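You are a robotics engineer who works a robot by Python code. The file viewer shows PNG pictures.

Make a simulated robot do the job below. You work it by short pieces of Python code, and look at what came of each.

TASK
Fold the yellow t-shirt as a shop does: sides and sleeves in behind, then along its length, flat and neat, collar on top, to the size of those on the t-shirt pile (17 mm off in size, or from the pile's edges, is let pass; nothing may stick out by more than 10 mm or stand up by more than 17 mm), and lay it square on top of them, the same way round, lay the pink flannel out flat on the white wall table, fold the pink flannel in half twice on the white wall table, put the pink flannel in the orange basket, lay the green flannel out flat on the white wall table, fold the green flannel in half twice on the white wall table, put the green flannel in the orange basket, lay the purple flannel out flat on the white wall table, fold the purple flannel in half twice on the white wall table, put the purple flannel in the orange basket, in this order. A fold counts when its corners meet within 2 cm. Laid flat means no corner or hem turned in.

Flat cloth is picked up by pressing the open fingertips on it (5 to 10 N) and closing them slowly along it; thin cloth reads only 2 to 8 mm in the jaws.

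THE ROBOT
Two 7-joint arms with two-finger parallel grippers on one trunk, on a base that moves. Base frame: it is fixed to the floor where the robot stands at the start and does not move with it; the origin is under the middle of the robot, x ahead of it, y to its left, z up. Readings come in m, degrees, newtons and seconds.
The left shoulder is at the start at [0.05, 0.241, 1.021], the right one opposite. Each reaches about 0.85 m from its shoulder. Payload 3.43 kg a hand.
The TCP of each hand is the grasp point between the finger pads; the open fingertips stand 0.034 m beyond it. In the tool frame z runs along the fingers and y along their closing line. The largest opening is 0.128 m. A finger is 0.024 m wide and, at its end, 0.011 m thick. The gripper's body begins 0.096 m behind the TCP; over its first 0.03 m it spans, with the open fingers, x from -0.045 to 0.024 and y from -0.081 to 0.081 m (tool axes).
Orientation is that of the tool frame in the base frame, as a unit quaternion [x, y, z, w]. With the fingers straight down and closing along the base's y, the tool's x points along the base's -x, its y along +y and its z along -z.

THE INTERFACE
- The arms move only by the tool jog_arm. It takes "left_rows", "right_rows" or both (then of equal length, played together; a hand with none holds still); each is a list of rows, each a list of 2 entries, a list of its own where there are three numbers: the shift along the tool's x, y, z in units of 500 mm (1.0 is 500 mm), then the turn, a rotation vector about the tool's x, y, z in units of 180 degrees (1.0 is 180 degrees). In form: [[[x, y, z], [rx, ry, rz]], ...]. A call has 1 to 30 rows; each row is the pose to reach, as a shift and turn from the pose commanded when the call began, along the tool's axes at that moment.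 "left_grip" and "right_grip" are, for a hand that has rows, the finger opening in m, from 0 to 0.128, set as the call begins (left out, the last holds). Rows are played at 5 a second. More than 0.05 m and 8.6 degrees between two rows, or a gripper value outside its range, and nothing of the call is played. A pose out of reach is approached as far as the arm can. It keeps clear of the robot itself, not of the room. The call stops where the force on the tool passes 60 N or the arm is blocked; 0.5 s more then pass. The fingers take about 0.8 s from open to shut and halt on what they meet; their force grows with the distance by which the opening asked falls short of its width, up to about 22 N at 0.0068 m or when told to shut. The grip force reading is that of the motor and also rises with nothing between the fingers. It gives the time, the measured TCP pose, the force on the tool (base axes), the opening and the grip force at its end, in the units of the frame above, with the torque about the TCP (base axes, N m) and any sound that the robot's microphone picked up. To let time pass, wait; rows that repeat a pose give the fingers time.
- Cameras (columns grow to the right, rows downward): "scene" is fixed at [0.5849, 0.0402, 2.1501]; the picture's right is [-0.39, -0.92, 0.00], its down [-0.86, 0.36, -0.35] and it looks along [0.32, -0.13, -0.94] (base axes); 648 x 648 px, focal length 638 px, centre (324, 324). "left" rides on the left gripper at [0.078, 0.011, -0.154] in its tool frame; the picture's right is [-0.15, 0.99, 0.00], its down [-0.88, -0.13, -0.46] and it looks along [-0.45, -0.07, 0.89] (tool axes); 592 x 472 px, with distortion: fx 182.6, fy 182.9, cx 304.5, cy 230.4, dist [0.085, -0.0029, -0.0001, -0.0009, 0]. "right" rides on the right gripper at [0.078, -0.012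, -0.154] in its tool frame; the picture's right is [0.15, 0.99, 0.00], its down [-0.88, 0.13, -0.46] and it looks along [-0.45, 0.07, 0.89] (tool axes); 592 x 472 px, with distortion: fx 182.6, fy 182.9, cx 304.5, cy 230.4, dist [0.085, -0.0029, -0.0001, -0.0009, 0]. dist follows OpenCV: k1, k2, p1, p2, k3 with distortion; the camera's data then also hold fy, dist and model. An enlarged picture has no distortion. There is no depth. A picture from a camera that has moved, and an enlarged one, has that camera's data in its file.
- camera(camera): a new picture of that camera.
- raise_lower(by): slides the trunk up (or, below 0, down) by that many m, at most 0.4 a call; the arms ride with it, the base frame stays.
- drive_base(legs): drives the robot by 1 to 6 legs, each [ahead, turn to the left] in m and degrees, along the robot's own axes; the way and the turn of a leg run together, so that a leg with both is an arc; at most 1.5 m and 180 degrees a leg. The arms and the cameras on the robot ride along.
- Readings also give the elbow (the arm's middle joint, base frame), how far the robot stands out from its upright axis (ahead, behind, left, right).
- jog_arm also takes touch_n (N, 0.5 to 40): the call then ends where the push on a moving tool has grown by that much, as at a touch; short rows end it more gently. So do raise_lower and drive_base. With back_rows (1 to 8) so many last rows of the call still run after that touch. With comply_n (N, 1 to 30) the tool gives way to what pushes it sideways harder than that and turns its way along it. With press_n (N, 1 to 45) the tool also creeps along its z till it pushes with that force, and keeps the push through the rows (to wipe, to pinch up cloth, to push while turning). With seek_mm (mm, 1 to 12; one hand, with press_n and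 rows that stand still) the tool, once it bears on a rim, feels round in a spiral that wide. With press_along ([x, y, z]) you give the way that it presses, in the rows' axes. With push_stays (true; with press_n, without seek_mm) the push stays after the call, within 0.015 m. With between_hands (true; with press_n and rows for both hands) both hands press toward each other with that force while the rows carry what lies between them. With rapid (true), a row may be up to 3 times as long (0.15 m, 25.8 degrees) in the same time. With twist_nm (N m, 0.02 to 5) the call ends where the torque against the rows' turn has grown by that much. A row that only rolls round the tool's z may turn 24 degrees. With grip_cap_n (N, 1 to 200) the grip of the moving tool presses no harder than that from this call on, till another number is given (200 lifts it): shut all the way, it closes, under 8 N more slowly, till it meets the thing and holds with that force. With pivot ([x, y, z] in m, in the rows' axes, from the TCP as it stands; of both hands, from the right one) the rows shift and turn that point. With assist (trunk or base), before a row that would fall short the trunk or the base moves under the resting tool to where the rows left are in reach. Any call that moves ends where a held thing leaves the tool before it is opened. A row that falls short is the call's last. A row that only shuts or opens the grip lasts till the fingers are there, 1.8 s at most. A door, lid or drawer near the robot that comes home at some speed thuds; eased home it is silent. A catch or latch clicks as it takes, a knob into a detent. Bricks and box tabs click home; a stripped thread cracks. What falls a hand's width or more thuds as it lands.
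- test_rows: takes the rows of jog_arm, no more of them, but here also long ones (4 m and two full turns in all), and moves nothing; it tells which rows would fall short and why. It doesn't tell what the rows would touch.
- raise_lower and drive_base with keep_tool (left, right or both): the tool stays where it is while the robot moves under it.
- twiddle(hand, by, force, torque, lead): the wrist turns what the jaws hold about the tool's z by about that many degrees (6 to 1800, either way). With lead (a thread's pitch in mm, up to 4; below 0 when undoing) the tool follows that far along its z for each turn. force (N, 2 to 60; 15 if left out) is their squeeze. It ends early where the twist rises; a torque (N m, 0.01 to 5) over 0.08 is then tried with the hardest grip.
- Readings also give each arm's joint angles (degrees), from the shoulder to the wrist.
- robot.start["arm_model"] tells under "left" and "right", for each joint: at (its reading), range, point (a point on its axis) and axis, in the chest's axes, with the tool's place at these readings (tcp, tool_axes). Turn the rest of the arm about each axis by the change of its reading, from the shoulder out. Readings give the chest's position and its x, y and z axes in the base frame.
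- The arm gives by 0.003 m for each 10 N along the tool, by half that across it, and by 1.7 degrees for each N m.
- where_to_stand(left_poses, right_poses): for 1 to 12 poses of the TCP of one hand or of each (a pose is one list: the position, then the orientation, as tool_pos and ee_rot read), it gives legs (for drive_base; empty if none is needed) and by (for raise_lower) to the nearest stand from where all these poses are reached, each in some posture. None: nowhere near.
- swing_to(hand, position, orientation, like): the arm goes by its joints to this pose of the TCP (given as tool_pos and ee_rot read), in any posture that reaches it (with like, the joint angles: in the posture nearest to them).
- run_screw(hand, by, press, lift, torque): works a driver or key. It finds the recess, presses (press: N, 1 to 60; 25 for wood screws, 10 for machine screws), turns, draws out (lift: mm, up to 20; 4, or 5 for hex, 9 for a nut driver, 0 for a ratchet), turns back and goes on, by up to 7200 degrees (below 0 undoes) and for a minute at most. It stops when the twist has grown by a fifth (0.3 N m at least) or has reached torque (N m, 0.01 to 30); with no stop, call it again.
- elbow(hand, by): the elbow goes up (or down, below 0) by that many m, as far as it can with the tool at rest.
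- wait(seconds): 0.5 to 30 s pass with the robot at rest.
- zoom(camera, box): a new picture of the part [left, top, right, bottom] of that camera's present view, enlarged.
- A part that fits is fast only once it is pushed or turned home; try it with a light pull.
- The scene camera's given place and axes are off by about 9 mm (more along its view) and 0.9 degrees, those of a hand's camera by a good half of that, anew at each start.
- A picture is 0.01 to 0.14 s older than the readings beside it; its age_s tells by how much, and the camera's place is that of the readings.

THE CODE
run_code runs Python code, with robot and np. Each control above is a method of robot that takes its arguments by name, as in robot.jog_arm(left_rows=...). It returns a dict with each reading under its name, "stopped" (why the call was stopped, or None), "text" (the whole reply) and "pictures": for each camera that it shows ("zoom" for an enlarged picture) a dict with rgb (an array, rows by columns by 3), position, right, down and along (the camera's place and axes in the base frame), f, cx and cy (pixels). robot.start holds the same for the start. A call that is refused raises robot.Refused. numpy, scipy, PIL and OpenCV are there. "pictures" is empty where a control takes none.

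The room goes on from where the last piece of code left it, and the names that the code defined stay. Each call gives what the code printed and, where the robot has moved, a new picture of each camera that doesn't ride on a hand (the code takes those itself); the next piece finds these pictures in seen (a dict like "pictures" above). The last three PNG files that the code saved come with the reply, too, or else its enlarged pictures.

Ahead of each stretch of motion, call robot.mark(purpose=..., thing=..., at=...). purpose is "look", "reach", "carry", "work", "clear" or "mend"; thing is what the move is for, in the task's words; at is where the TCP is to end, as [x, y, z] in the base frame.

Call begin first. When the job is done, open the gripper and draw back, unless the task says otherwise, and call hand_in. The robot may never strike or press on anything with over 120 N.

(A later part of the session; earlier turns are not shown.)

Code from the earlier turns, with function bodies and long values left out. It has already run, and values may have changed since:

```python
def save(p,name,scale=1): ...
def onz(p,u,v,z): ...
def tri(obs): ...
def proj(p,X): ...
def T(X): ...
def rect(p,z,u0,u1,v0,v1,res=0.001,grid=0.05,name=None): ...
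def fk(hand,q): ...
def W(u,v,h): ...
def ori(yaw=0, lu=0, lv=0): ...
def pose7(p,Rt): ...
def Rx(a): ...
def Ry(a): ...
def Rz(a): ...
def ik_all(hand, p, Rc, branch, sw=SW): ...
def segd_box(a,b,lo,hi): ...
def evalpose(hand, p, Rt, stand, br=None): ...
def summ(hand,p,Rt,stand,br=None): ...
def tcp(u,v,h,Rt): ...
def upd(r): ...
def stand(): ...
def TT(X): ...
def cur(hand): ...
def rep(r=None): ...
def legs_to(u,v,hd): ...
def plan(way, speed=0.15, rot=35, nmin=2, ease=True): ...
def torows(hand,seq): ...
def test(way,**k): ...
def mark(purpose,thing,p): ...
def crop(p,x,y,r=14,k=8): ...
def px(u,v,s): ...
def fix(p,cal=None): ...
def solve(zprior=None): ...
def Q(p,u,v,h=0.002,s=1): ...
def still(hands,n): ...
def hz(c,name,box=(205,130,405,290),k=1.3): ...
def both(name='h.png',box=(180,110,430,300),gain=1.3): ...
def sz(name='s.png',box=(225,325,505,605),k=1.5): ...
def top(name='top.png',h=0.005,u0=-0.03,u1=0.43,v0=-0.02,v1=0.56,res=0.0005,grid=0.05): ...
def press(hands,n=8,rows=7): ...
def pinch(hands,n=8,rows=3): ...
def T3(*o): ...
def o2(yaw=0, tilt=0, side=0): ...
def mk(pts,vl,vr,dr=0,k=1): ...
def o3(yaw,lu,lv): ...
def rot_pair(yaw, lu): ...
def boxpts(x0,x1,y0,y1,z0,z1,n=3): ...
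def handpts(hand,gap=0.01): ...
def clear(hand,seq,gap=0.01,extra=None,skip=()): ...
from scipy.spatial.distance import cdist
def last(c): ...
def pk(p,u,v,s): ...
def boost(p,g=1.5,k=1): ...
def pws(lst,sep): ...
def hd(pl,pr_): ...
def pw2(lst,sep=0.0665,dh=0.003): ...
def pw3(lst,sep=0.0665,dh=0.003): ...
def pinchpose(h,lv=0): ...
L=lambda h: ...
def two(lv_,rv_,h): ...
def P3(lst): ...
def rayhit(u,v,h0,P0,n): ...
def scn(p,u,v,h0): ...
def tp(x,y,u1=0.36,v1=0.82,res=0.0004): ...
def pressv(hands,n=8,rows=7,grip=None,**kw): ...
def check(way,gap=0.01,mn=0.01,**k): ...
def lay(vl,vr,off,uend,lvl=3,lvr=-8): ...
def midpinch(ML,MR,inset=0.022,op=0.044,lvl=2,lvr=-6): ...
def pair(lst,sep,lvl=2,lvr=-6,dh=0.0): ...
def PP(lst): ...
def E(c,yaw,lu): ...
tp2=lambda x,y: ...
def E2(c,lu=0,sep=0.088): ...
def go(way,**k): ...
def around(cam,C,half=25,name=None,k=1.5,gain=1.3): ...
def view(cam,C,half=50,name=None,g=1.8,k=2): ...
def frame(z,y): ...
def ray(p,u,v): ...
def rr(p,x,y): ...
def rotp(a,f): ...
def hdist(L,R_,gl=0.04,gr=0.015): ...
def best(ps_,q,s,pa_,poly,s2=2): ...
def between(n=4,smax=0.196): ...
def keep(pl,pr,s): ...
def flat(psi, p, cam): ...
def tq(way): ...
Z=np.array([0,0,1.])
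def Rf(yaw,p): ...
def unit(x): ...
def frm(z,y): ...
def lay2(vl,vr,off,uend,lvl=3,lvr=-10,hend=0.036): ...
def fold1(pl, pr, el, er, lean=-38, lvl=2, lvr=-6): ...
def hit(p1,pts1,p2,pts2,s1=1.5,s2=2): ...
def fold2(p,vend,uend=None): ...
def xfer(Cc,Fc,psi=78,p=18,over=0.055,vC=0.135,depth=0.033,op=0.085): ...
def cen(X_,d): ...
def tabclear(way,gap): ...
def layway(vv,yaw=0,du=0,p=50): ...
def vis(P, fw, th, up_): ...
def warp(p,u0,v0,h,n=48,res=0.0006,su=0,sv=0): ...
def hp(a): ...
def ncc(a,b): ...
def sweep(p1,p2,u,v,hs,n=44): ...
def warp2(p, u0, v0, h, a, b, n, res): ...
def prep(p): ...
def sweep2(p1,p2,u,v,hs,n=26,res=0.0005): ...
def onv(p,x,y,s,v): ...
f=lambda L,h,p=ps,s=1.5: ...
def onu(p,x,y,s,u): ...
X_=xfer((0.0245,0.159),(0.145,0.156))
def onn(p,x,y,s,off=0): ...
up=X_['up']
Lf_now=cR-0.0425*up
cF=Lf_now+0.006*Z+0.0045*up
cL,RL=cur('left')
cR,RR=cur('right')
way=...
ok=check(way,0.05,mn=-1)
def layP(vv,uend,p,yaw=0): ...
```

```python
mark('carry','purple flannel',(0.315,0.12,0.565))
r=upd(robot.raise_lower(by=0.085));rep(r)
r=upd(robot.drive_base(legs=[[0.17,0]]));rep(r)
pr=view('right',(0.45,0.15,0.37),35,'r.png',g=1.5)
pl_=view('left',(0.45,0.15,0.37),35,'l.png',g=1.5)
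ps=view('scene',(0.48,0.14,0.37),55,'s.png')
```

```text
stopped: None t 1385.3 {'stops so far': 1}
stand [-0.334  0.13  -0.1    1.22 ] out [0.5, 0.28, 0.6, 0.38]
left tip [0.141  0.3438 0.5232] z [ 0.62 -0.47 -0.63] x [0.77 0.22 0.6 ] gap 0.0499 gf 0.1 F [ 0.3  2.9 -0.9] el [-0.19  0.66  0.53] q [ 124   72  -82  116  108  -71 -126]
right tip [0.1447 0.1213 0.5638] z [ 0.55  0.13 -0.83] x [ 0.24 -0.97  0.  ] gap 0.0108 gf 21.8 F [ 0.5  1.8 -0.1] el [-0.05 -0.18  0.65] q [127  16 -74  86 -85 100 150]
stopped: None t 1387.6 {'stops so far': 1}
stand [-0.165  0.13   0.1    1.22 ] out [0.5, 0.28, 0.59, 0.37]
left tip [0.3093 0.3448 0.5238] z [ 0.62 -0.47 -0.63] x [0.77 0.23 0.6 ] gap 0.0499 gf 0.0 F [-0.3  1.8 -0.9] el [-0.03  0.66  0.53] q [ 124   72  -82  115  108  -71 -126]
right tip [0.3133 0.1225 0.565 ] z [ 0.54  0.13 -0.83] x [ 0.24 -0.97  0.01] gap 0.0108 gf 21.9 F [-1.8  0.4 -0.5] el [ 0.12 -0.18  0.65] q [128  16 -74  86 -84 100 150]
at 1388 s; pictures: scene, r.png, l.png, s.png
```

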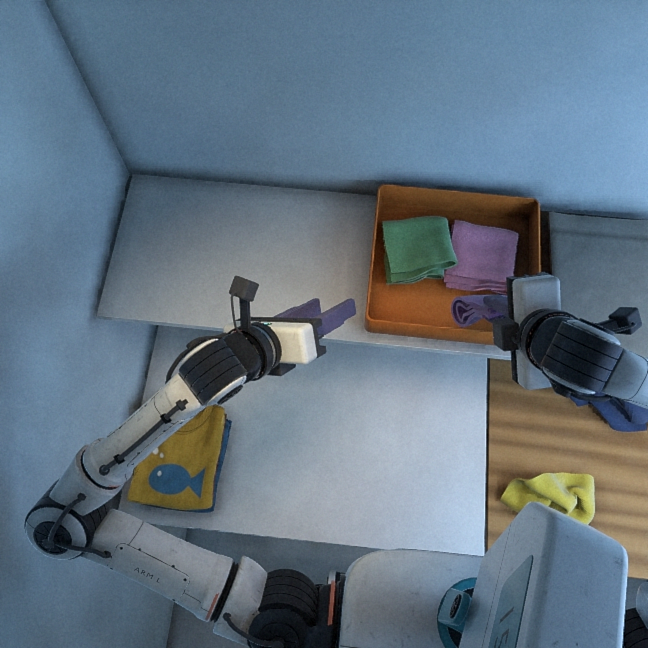

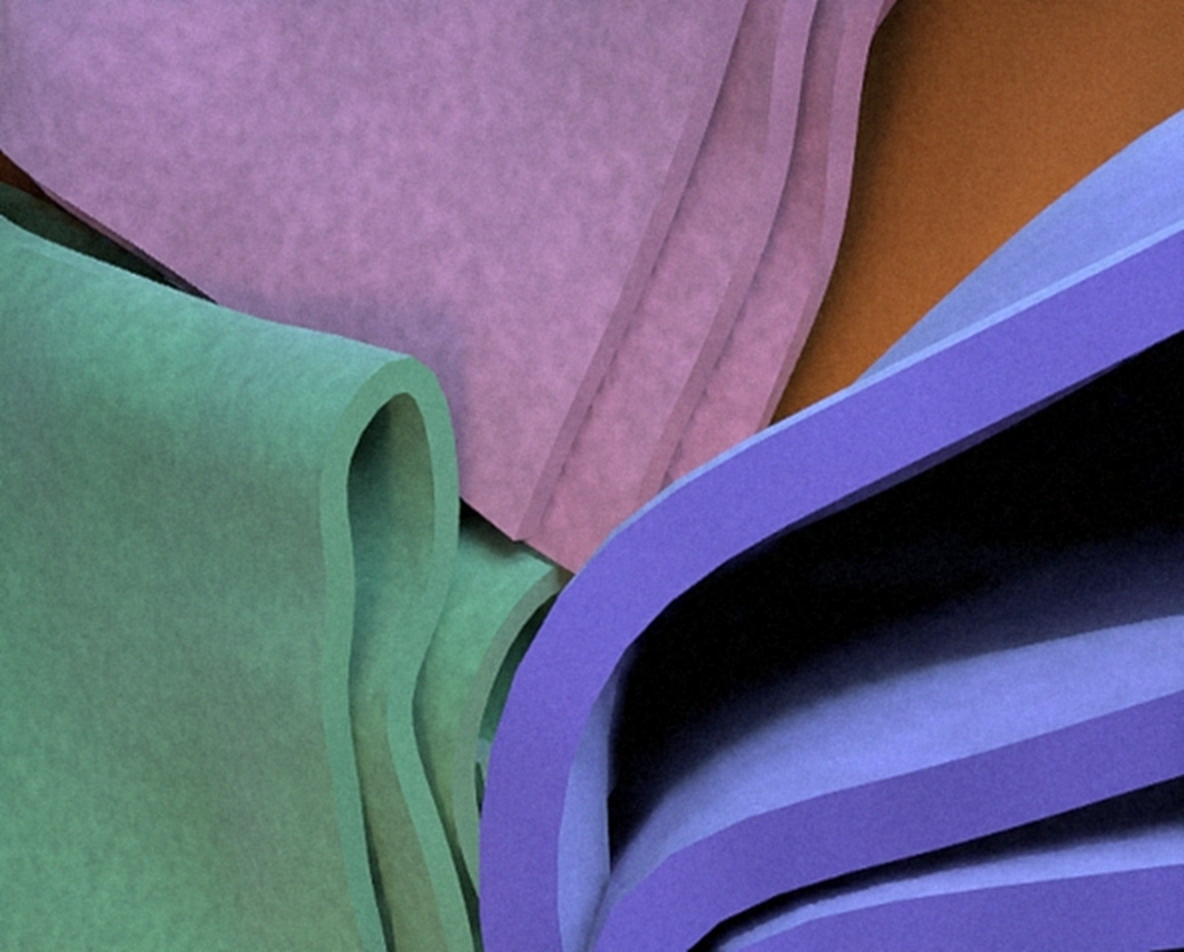

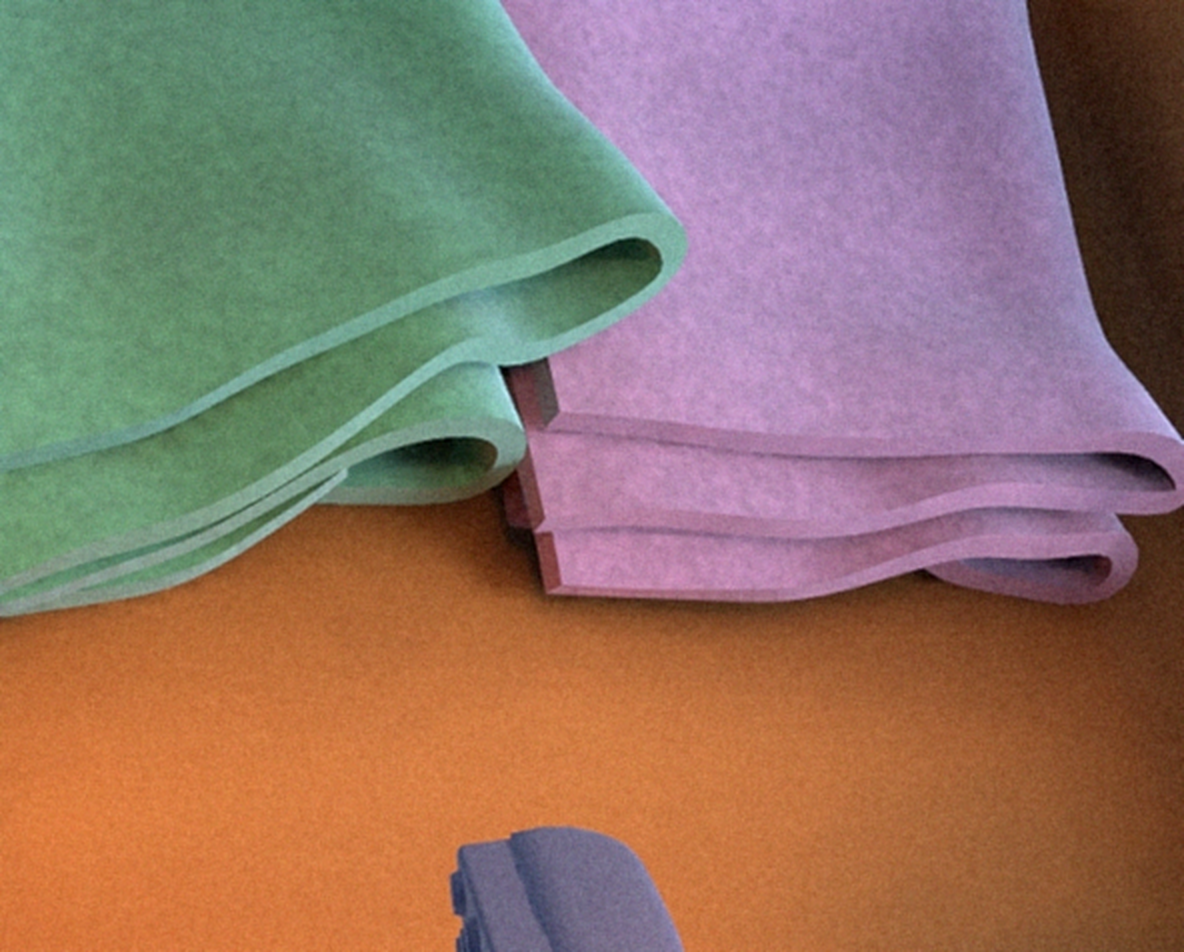

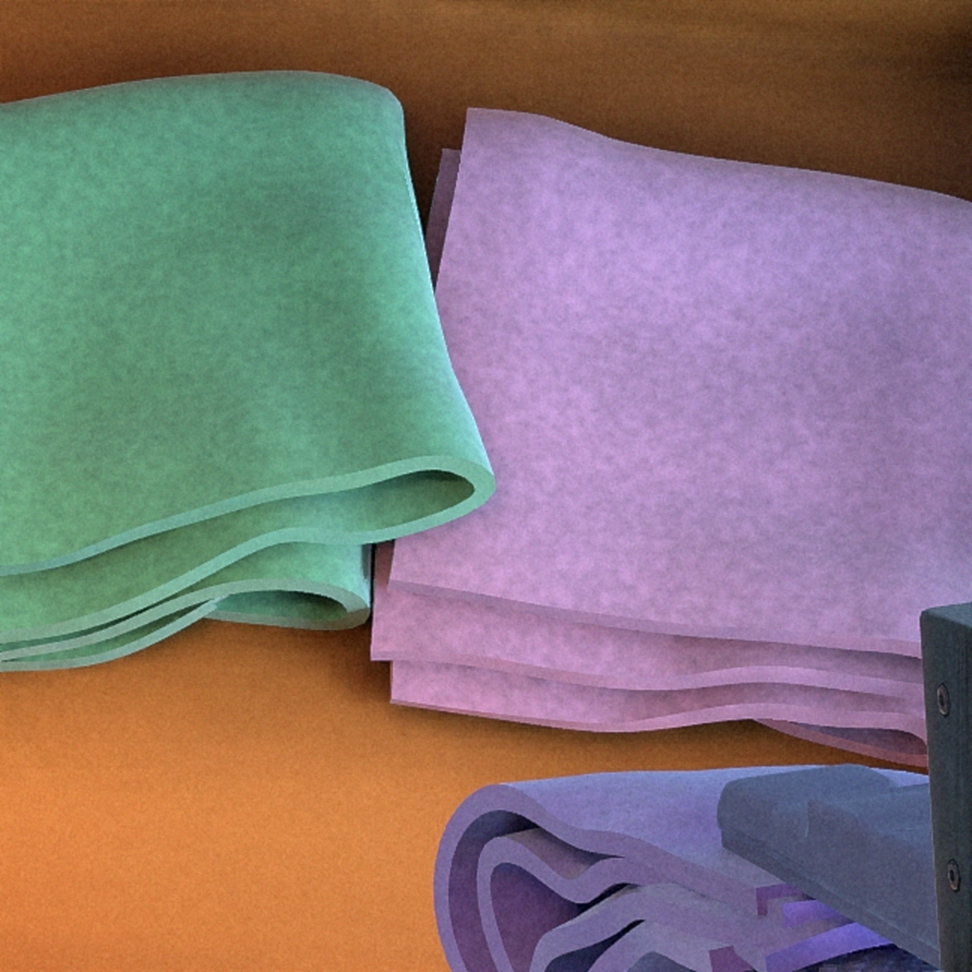

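```python
Cs=[T3(pk(ps,390,581,1.5),pk(pl_,560,413,2),pk(pr,515,540,2)),T3(pk(ps,372,650,1.5),pk(pl_,545,517,2)),T3(pk(ps,392,699,1.5),pk(pl_,560,585,2))]
for c_ in Cs: print(c_)
print('bottom',Q(pl_,512,510,0.361,2),Q(pl_,508,524,0.357,2))
Pc=np.array([c_[0] for c_ in Cs]+[Q(pl_,512,510,0.361,2)]);print(np.round(cdist(Pc[:,:2],Pc[:,:2]),4))
L_=layP(0.122,0.412,60)
L_=[(p,Rf(0,pp)) for (p,_),pp in zip(L_,(57,57,58,59,61,62,63,63))]
out=[(L_[-1][0]+[-0.006,0,0.012],Rf(0,64)),(L_[-1][0]+[-0.018,0,0.04],Rf(5,66)),(L_[-1][0]+[-0.04,0,0.09],Rf(15,62))]
print(tq({'right':[(np.array([0.40,0.112,0.545]),Rf(6,56))]+L_+out}))
for gap,Ls in((0.011,L_[3:]),(0.028,[L_[-1]]+out)):
    X=np.vstack(list(handpts('right',gap).values()))
    for p,R_ in Ls:
        Pp=p+X@R_.T;lo=np.array([0.334,0.0,0.355]);hi=np.array([0.344,0.3,0.41])
        print(gap,np.round(p,3),round(np.linalg.norm(np.maximum(np.maximum(lo-Pp,Pp-hi),0),axis=1).min(),4))
```

```text
(array([0.4561, 0.1615, 0.3763]), [0.0016, 0.001, 0.0006])
(array([0.4442, 0.1629, 0.368 ]), [0.0012, 0.0012])
(array([0.4377, 0.1572, 0.3601]), [0.0013, 0.0013])
bottom [0.4509 0.1622 0.361 ] [0.451  0.1603 0.357 ]
[[0.     0.012  0.0189 0.0052]
 [0.012  0.     0.0086 0.0068]
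 [0.0189 0.0086 0.     0.0141]
 [0.0052 0.0068 0.0141 0.    ]]
ok
0.011 [0.458 0.11  0.448] 0.1009
0.011 [0.436 0.114 0.425] 0.0713
0.011 [0.423 0.117 0.406] 0.0525
0.011 [0.416 0.12  0.394] 0.0438
0.011 [0.412 0.122 0.386] 0.0397
0.028 [0.412 0.122 0.386] 0.0321
0.028 [0.406 0.122 0.398] 0.0267
0.028 [0.394 0.122 0.426] 0.0268
0.028 [0.372 0.122 0.476] 0.0544
at 1388 s; pictures: scene
```

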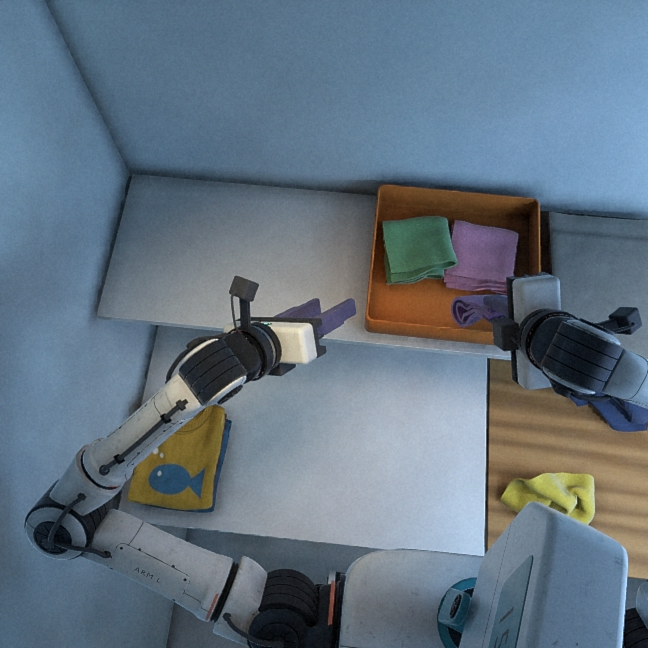

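```python
P1=[((0.40,0.108,0.55),Rf(7,56)),((0.482,0.102,0.512),Rf(0,55)),((0.492,0.101,0.48),Rf(0,55))]
P2=[((0.483,0.102,0.465),Rf(0,55)),((0.458,0.105,0.456),Rf(0,55)),((0.435,0.109,0.439),Rf(0,56))]
P3=[((0.422,0.113,0.421),Rf(0,57)),((0.415,0.117,0.405),Rf(0,58)),((0.413,0.119,0.391),Rf(0,58))]
if check({'right':P1+P2+P3},0.011,skip=('basket',)):
    mark('carry','purple flannel',(0.413,0.119,0.391))
    r=go({'right':P1},speed=0.11,quiet=True)
    r=go({'right':P2},speed=0.05)
    c=cur('right')[0]
    pr=view('right',c+[0.0,0,-0.03],130,'r.png',g=1.4)
    pl_=view('left',c+[0.0,0,-0.04],65,'l.png',g=1.6)
    ps=view('scene',(0.45,0.13,0.4),95,'s.png')
```

```text
right {'shelf': (0.02, 'fing', 13)}
hands 0.162 13 of 14
14 rows; every row is in reach
stopped: None t 1393.9 {"right joints allow a turn about the tool's z of": [30.0, -320.0], 'stops so far': 1}
stand [-0.165  0.13   0.1    1.22 ] out [0.62, 0.28, 0.59, 0.35]
left tip [0.3096 0.3448 0.5239] z [ 0.62 -0.47 -0.63] x [0.77 0.23 0.6 ] gap 0.0499 gf 0.1 F [ 0.5  2.2 -1.6] el [-0.03  0.66  0.53] q [ 124   72  -82  115  108  -71 -126]
right tip [0.4347 0.109  0.4397] z [ 0.56  0.   -0.83] x [-0. -1. -0.] gap 0.0108 gf 21.4 F [ 0.3  1.1 -0.6] el [ 0.16 -0.16  0.59] q [114  12 -87  78 -99  90 156]
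at 1394 s; pictures: scene, r.png, l.png, s.png
```

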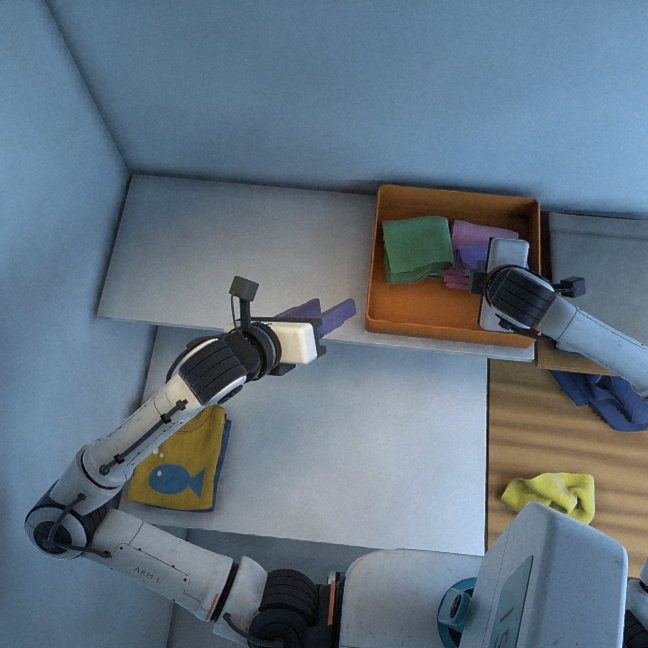

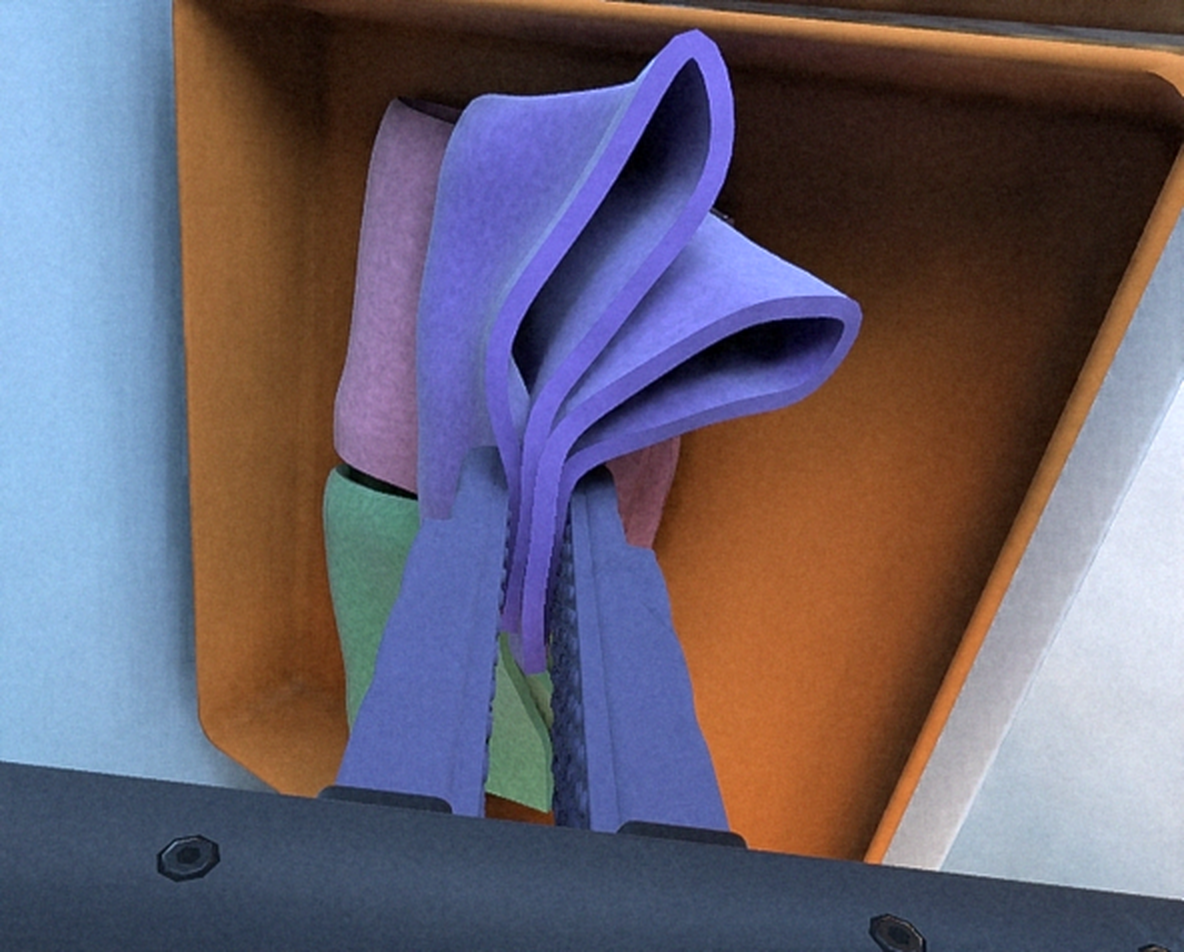

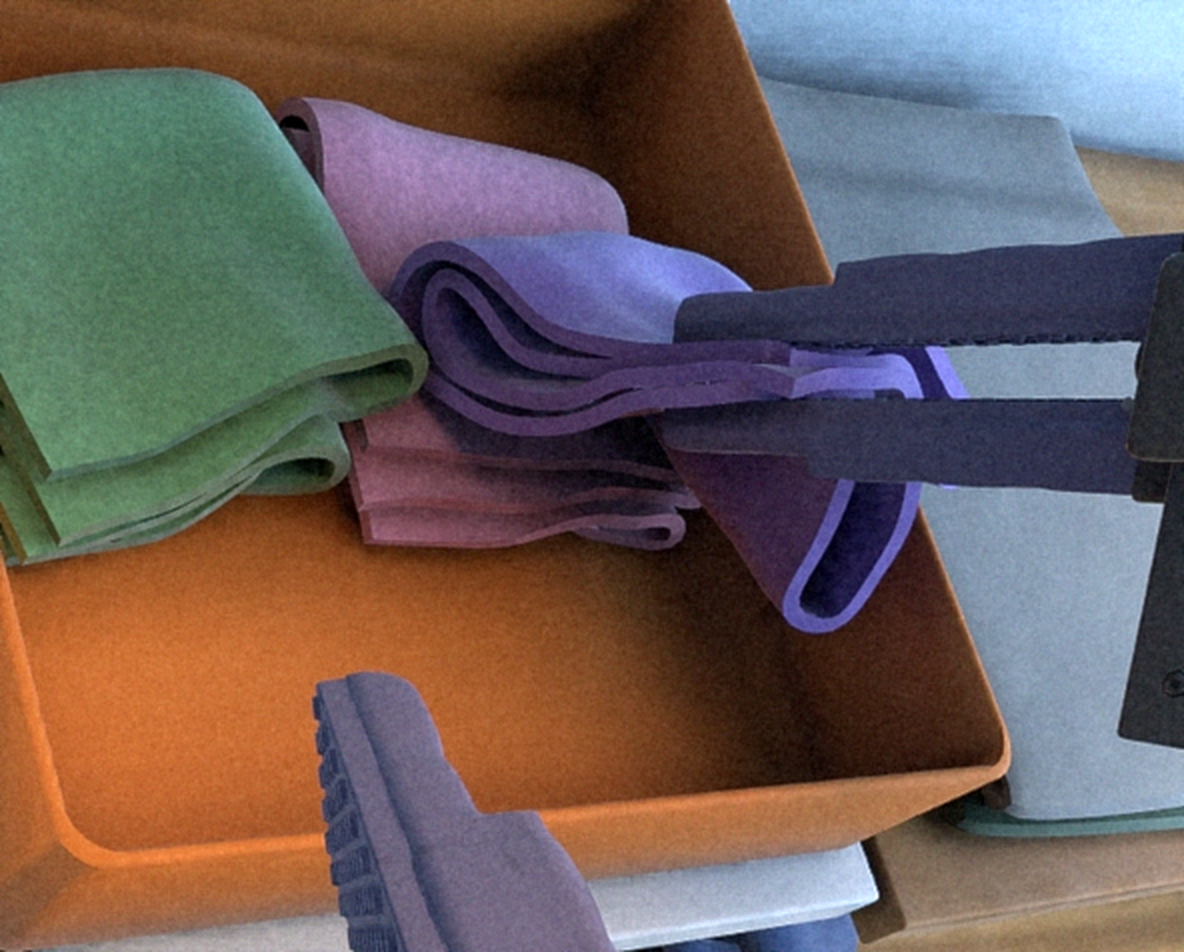

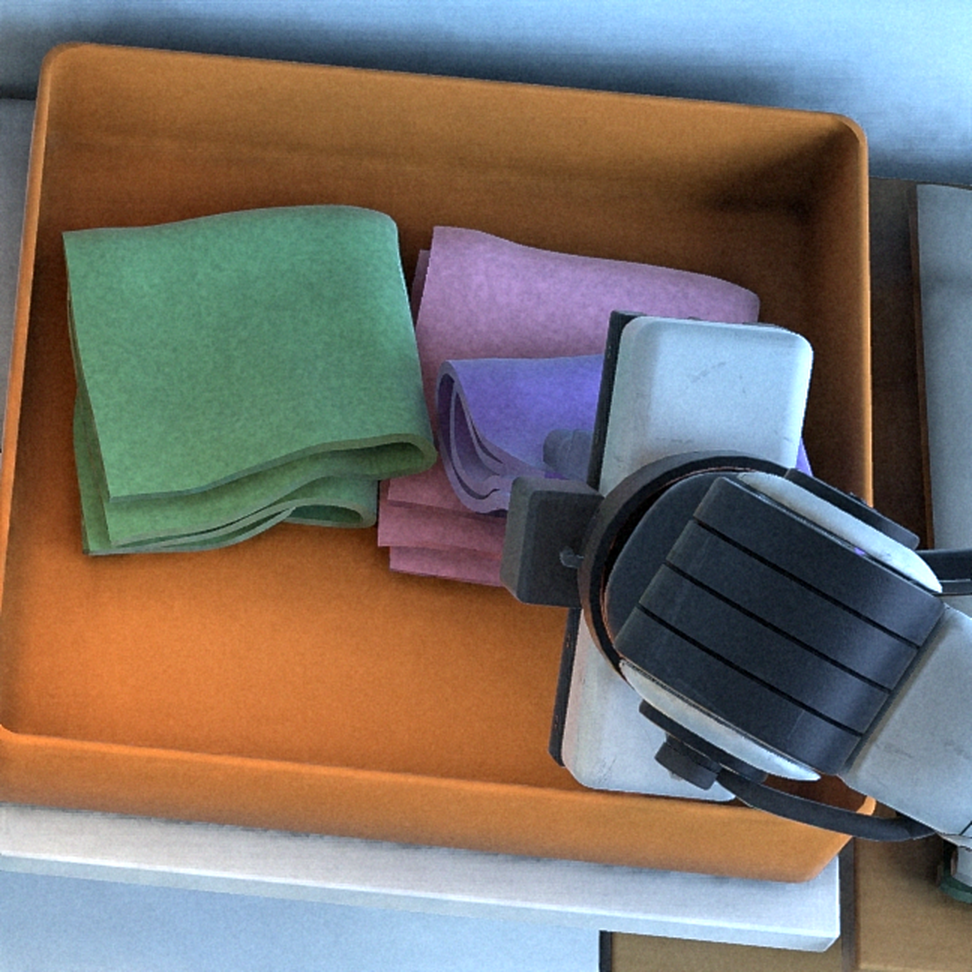

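```python
P3=[((0.419,0.115,0.423),Rf(0,57)),((0.41,0.121,0.406),Rf(0,58)),((0.406,0.124,0.392),Rf(0,58))]
if check({'right':P3},0.011,skip=('basket',)):
    r=go({'right':P3},speed=0.04)
    c=cur('right')[0]
    pr=view('right',c+[0.02,0,-0.0],140,'r.png',g=1.5)
    pl_=view('left',c+[0.02,0,-0.0],65,'l.png',g=1.6)
    ps=view('scene',(0.45,0.13,0.4),95,'s.png')
```

```text
right {'shelf': (0.021, 'fing', 3)}
hands 0.157 3 of 4
4 rows; every row is in reach
stopped: None t 1396.4 {"right joints allow a turn about the tool's z of": [10.0, -330.0], 'stops so far': 1}
stand [-0.165  0.13   0.1    1.22 ] out [0.59, 0.28, 0.59, 0.35]
left tip [0.3095 0.3448 0.524 ] z [ 0.62 -0.47 -0.63] x [0.77 0.23 0.6 ] gap 0.0499 gf 0.0 F [-0.1  2.7 -1.5] el [-0.03  0.66  0.53] q [ 124   72  -82  115  108  -71 -126]
right tip [0.4064 0.1237 0.3919] z [ 0.53 -0.   -0.85] x [-0. -1.  0.] gap 0.0108 gf 22.2 F [-0.9  0.6  1.1] el [ 0.17 -0.16  0.57] q [ 111   13  -88   86 -101   89  164]
at 1396 s; pictures: scene, r.png, l.png, s.png
```

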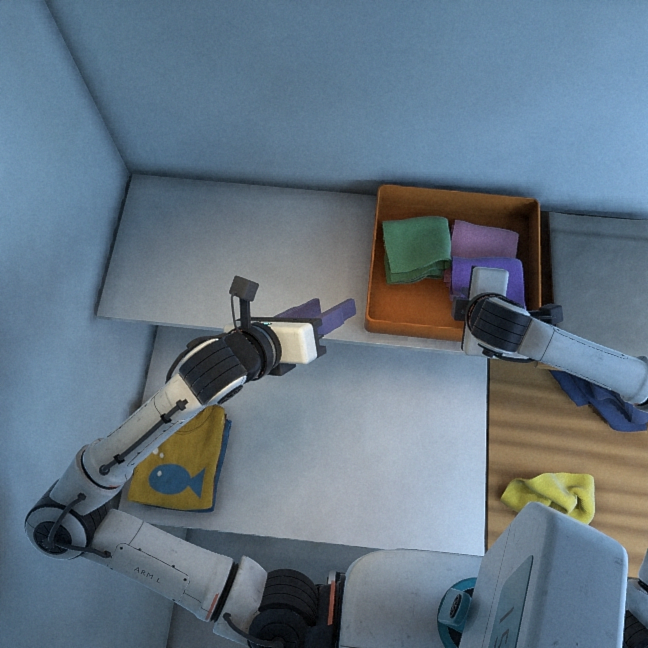

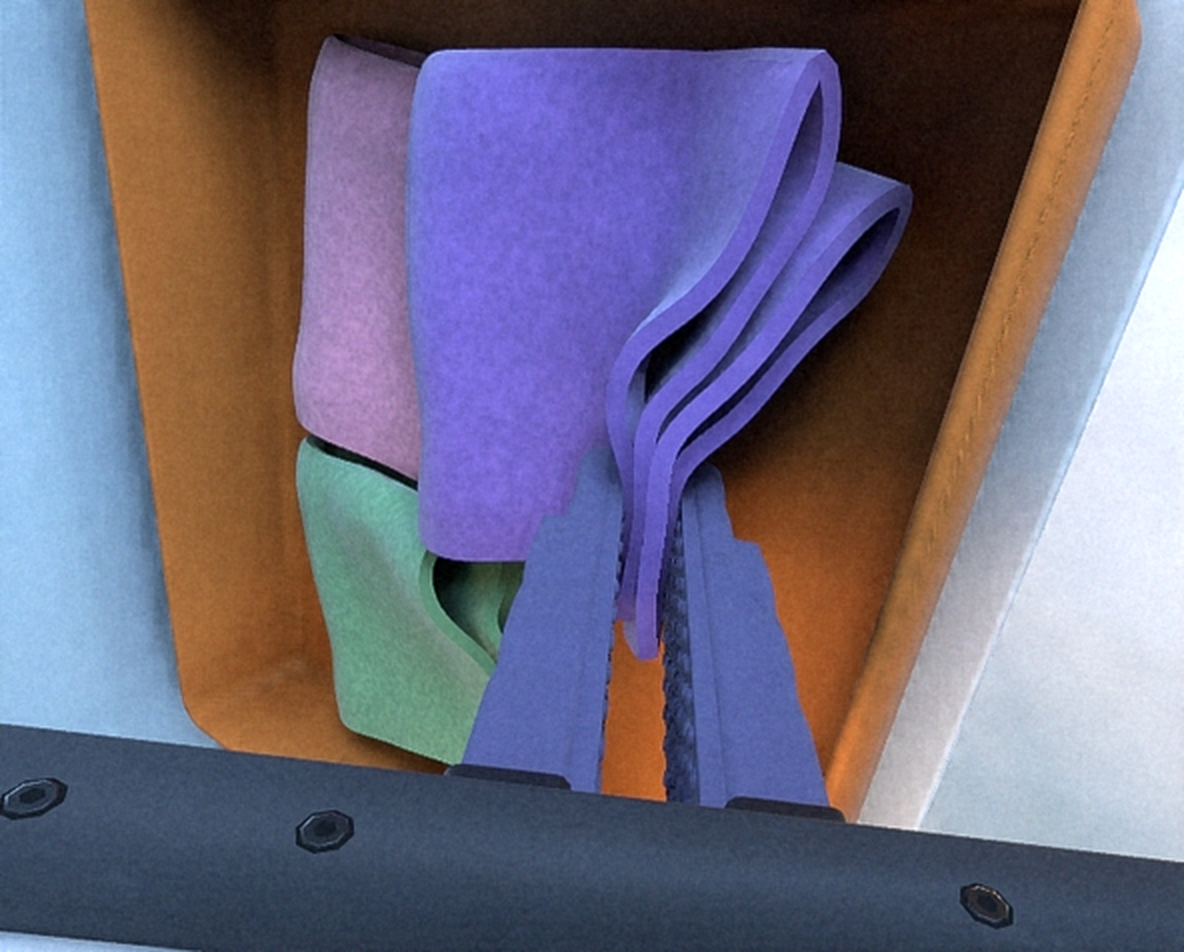

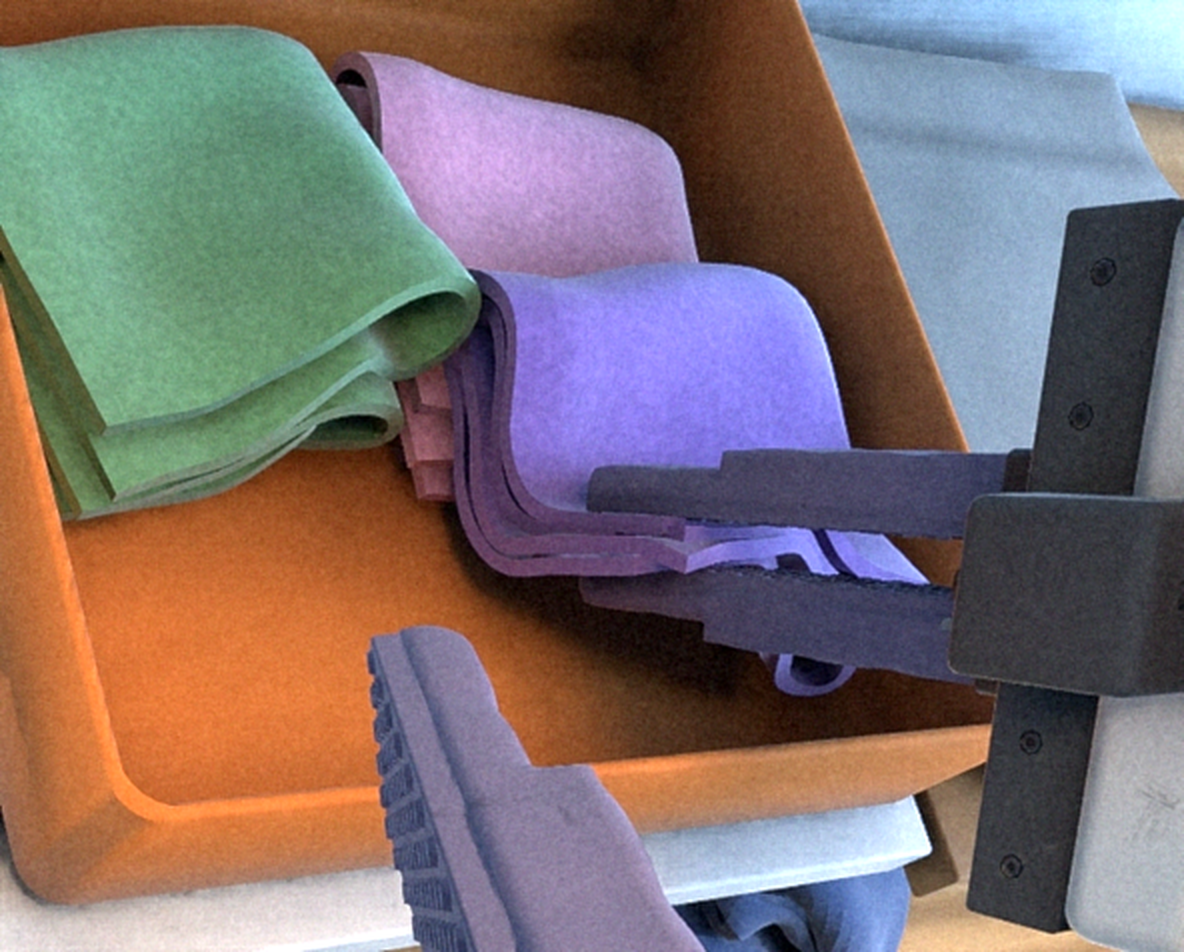

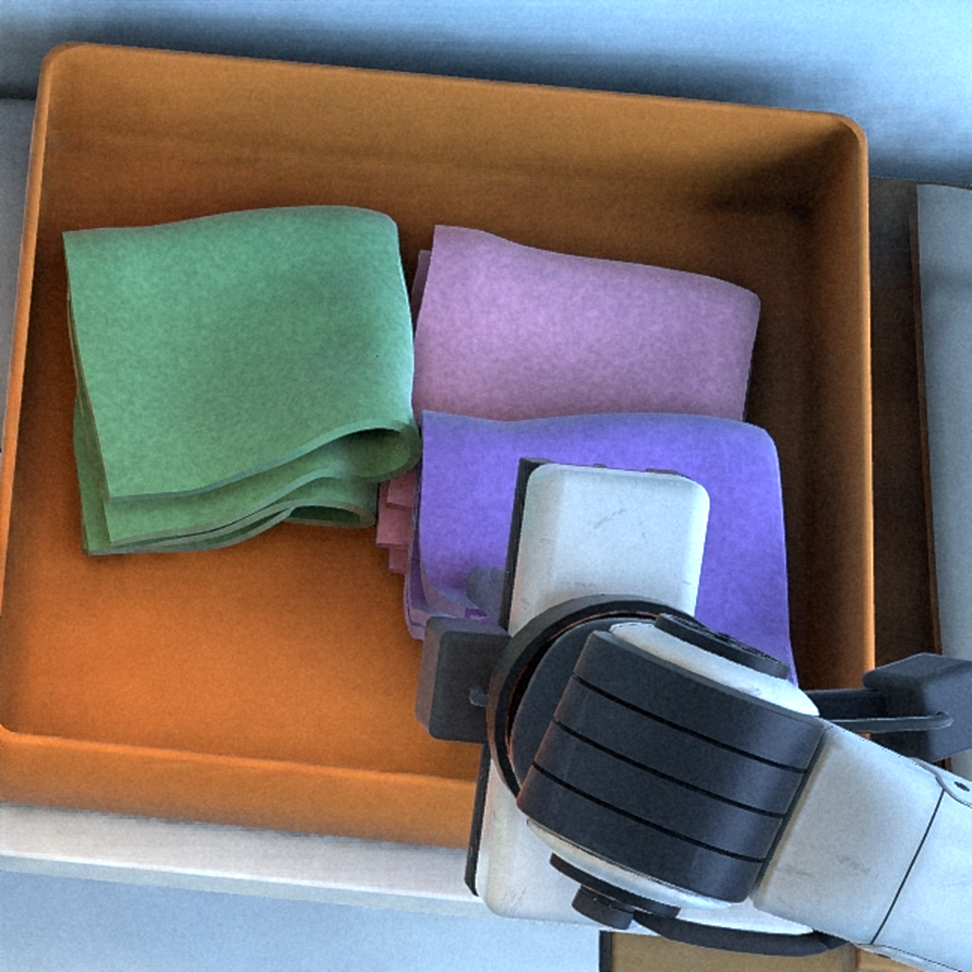

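```python
c=cur('right')[0]
wo={'right':[((0.399,0.124,0.392),Rf(0,62)),((0.392,0.124,0.396),Rf(2,68)),((0.385,0.124,0.412),Rf(4,69)),((0.377,0.122,0.44),Rf(8,66))]}
print(tq(wo))
X=np.vstack(list(handpts('right',0.025).values()))
for p,R_ in plan(wo,0.02)['right']:
    Pp=p+X@R_.T;lo=np.array([0.334,0.0,0.355]);hi=np.array([0.344,0.3,0.41])
    print(np.round(p,3),round(np.linalg.norm(np.maximum(np.maximum(lo-Pp,Pp-hi),0),axis=1).min(),4),round(Pp[:,2].min(),3))
print('rim',Q(ps,300,762,0.41,1.5),Q(ps,300,770,0.41,1.5),onv(pl_,640,772,2,0.14))
print(T3(pk(ps,440,776,1.5),pk(pl_,560,778,2)))
```

```text
ok
[0.405 0.124 0.392] 0.0255 0.38
[0.402 0.124 0.392] 0.023 0.38
[0.399 0.124 0.392] 0.0199 0.381
[0.395 0.124 0.394] 0.0168 0.384
[0.392 0.124 0.396] 0.0154 0.387
[0.39  0.124 0.399] 0.0149 0.39
[0.388 0.124 0.402] 0.016 0.394
[0.387 0.124 0.406] 0.015 0.398
[0.386 0.124 0.41 ] 0.0147 0.402
[0.384 0.124 0.414] 0.0154 0.405
[0.383 0.124 0.418] 0.0163 0.409
[0.382 0.124 0.421] 0.0153 0.412
[0.381 0.123 0.425] 0.0152 0.416
[0.38  0.123 0.429] 0.016 0.42
[0.379 0.123 0.432] 0.0177 0.423
[0.378 0.122 0.436] 0.02 0.427
[0.377 0.122 0.439] 0.0219 0.429
[0.377 0.122 0.44 ] 0.0228 0.43
rim [0.3407 0.1916 0.41  ] [0.338  0.1914 0.41  ] [0.3469 0.14   0.3859]
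(array([0.3597, 0.1373, 0.356 ]), [0.0025, 0.0025])
at 1396 s; pictures: scene
```

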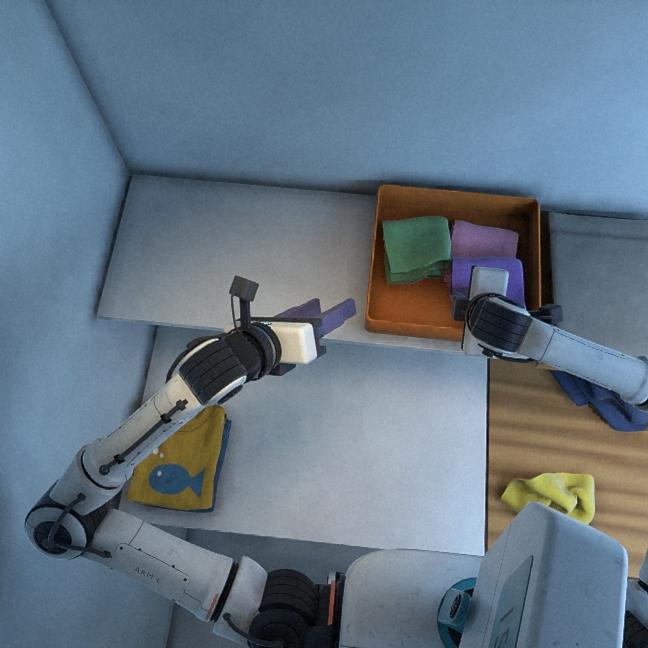

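```python
wo={'right':[((0.397,0.124,0.392),Rf(0,62)),((0.389,0.124,0.396),Rf(2,68)),((0.382,0.124,0.412),Rf(4,69)),((0.374,0.122,0.44),Rf(8,66))]}
if test(wo):
    mark('clear','purple flannel',(0.374,0.122,0.44))
    r=go({'right':[(c+[-0.001,0,0],Rf(0,58))]},speed=0.002,grip={'right':0.025},ease=False,quiet=True,hold=1)
    r=go(wo,speed=0.035)
    pr=view('right',(0.40,0.11,0.37),110,'r.png',g=1.6)
    pl_=view('left',(0.41,0.12,0.38),60,'l.png',g=1.6)
    ps=view('scene',(0.45,0.13,0.4),95,'s.png')
```

```text
6 rows; every row is in reach
stopped: None t 1400.5 {"right joints allow a turn about the tool's z of": [20.0, -320.0], 'stops so far': 1}
stand [-0.165  0.13   0.1    1.22 ] out [0.56, 0.28, 0.59, 0.36]
left tip [0.3094 0.3448 0.524 ] z [ 0.62 -0.47 -0.63] x [0.77 0.23 0.6 ] gap 0.0499 gf 0.0 F [ 0.3  2.2 -0.5] el [-0.03  0.66  0.53] q [ 124   72  -82  115  108  -71 -126]
right tip [0.3737 0.1222 0.4402] z [ 0.4   0.06 -0.91] x [ 0.14 -0.99 -0.  ] gap 0.0248 gf 0.1 F [-1.   1.4  0.4] el [ 0.16 -0.16  0.59] q [114  13 -82  80 -90  96 150]
at 1400 s; pictures: scene, r.png, l.png, s.png
```

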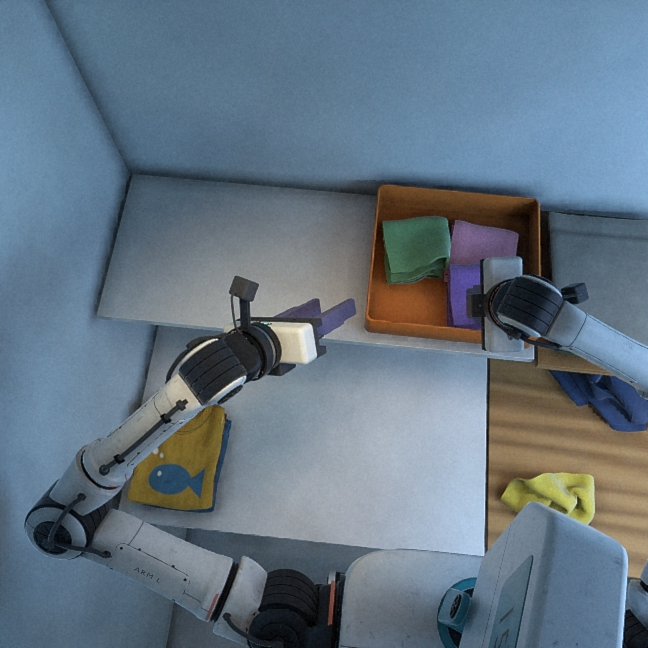

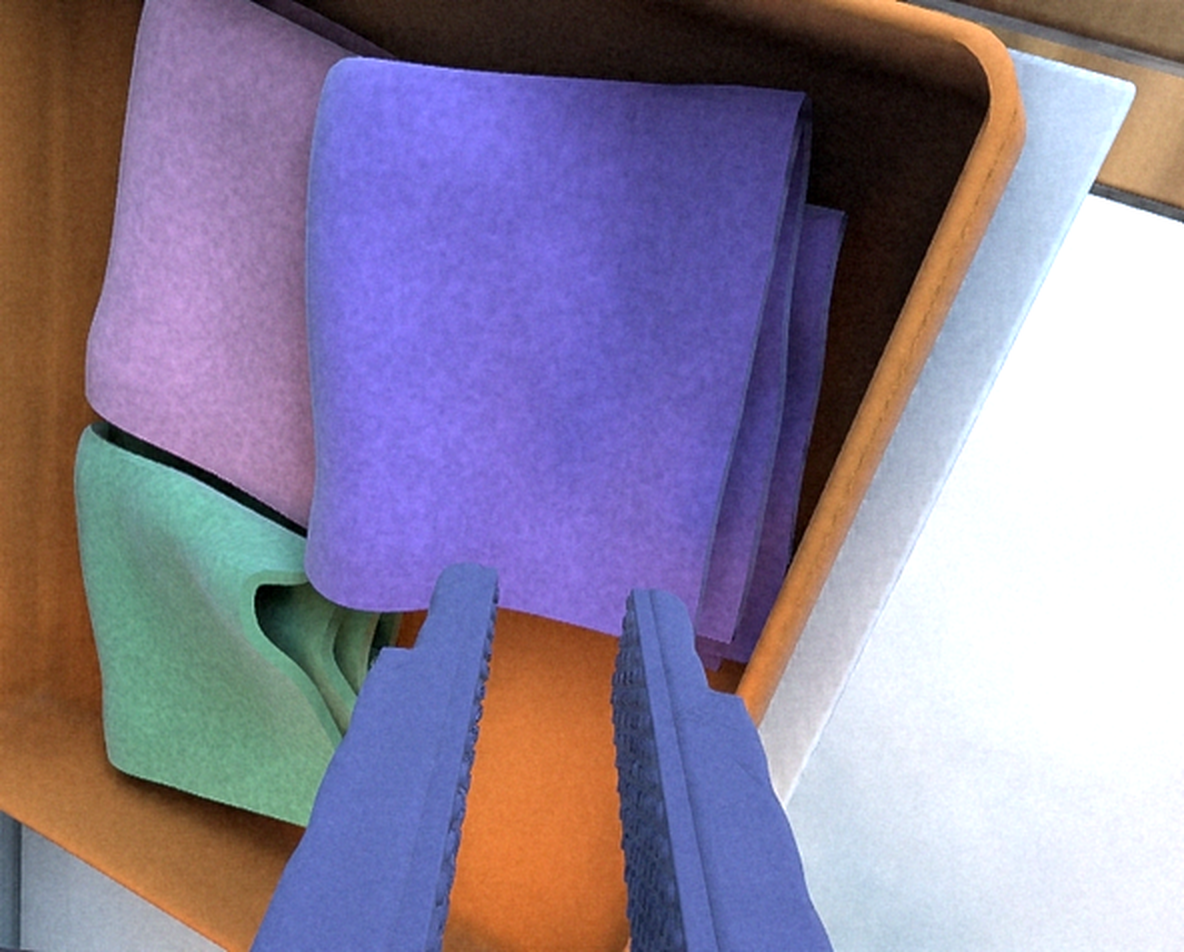

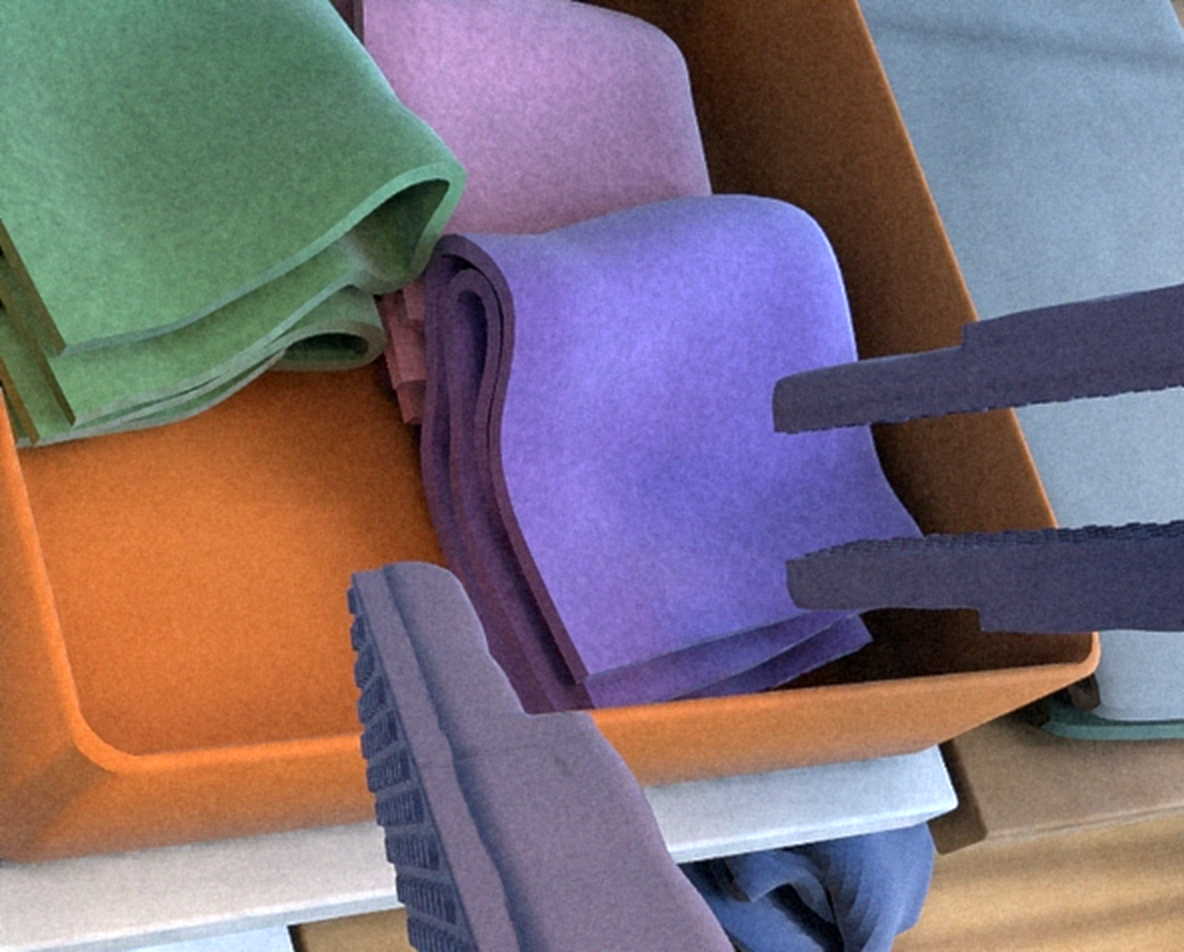

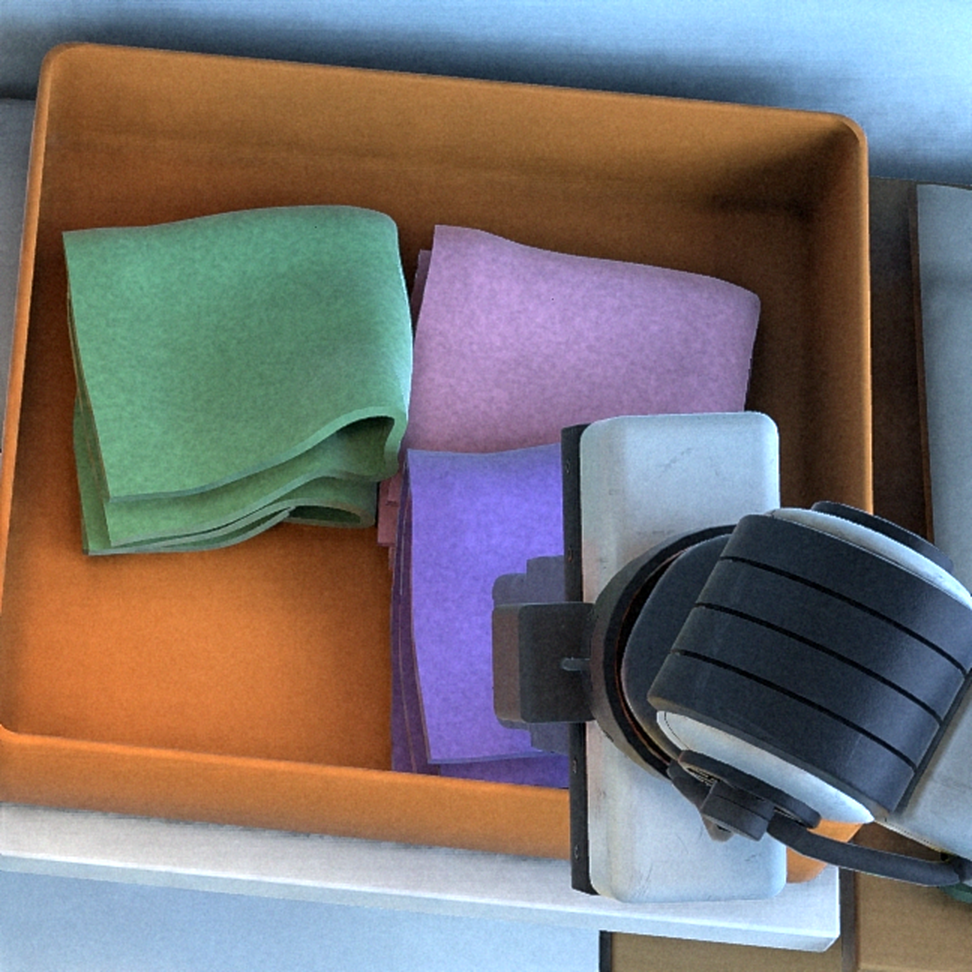

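```python
pr=view('right',(0.358,0.138,0.37),28,'r.png',g=2.0)
pl_=view('left',(0.365,0.138,0.375),22,'l.png',g=2.0)
ps=view('scene',(0.365,0.138,0.375),25,'s.png')
```

```text
at 1400 s; pictures: r.png, l.png, s.png
```

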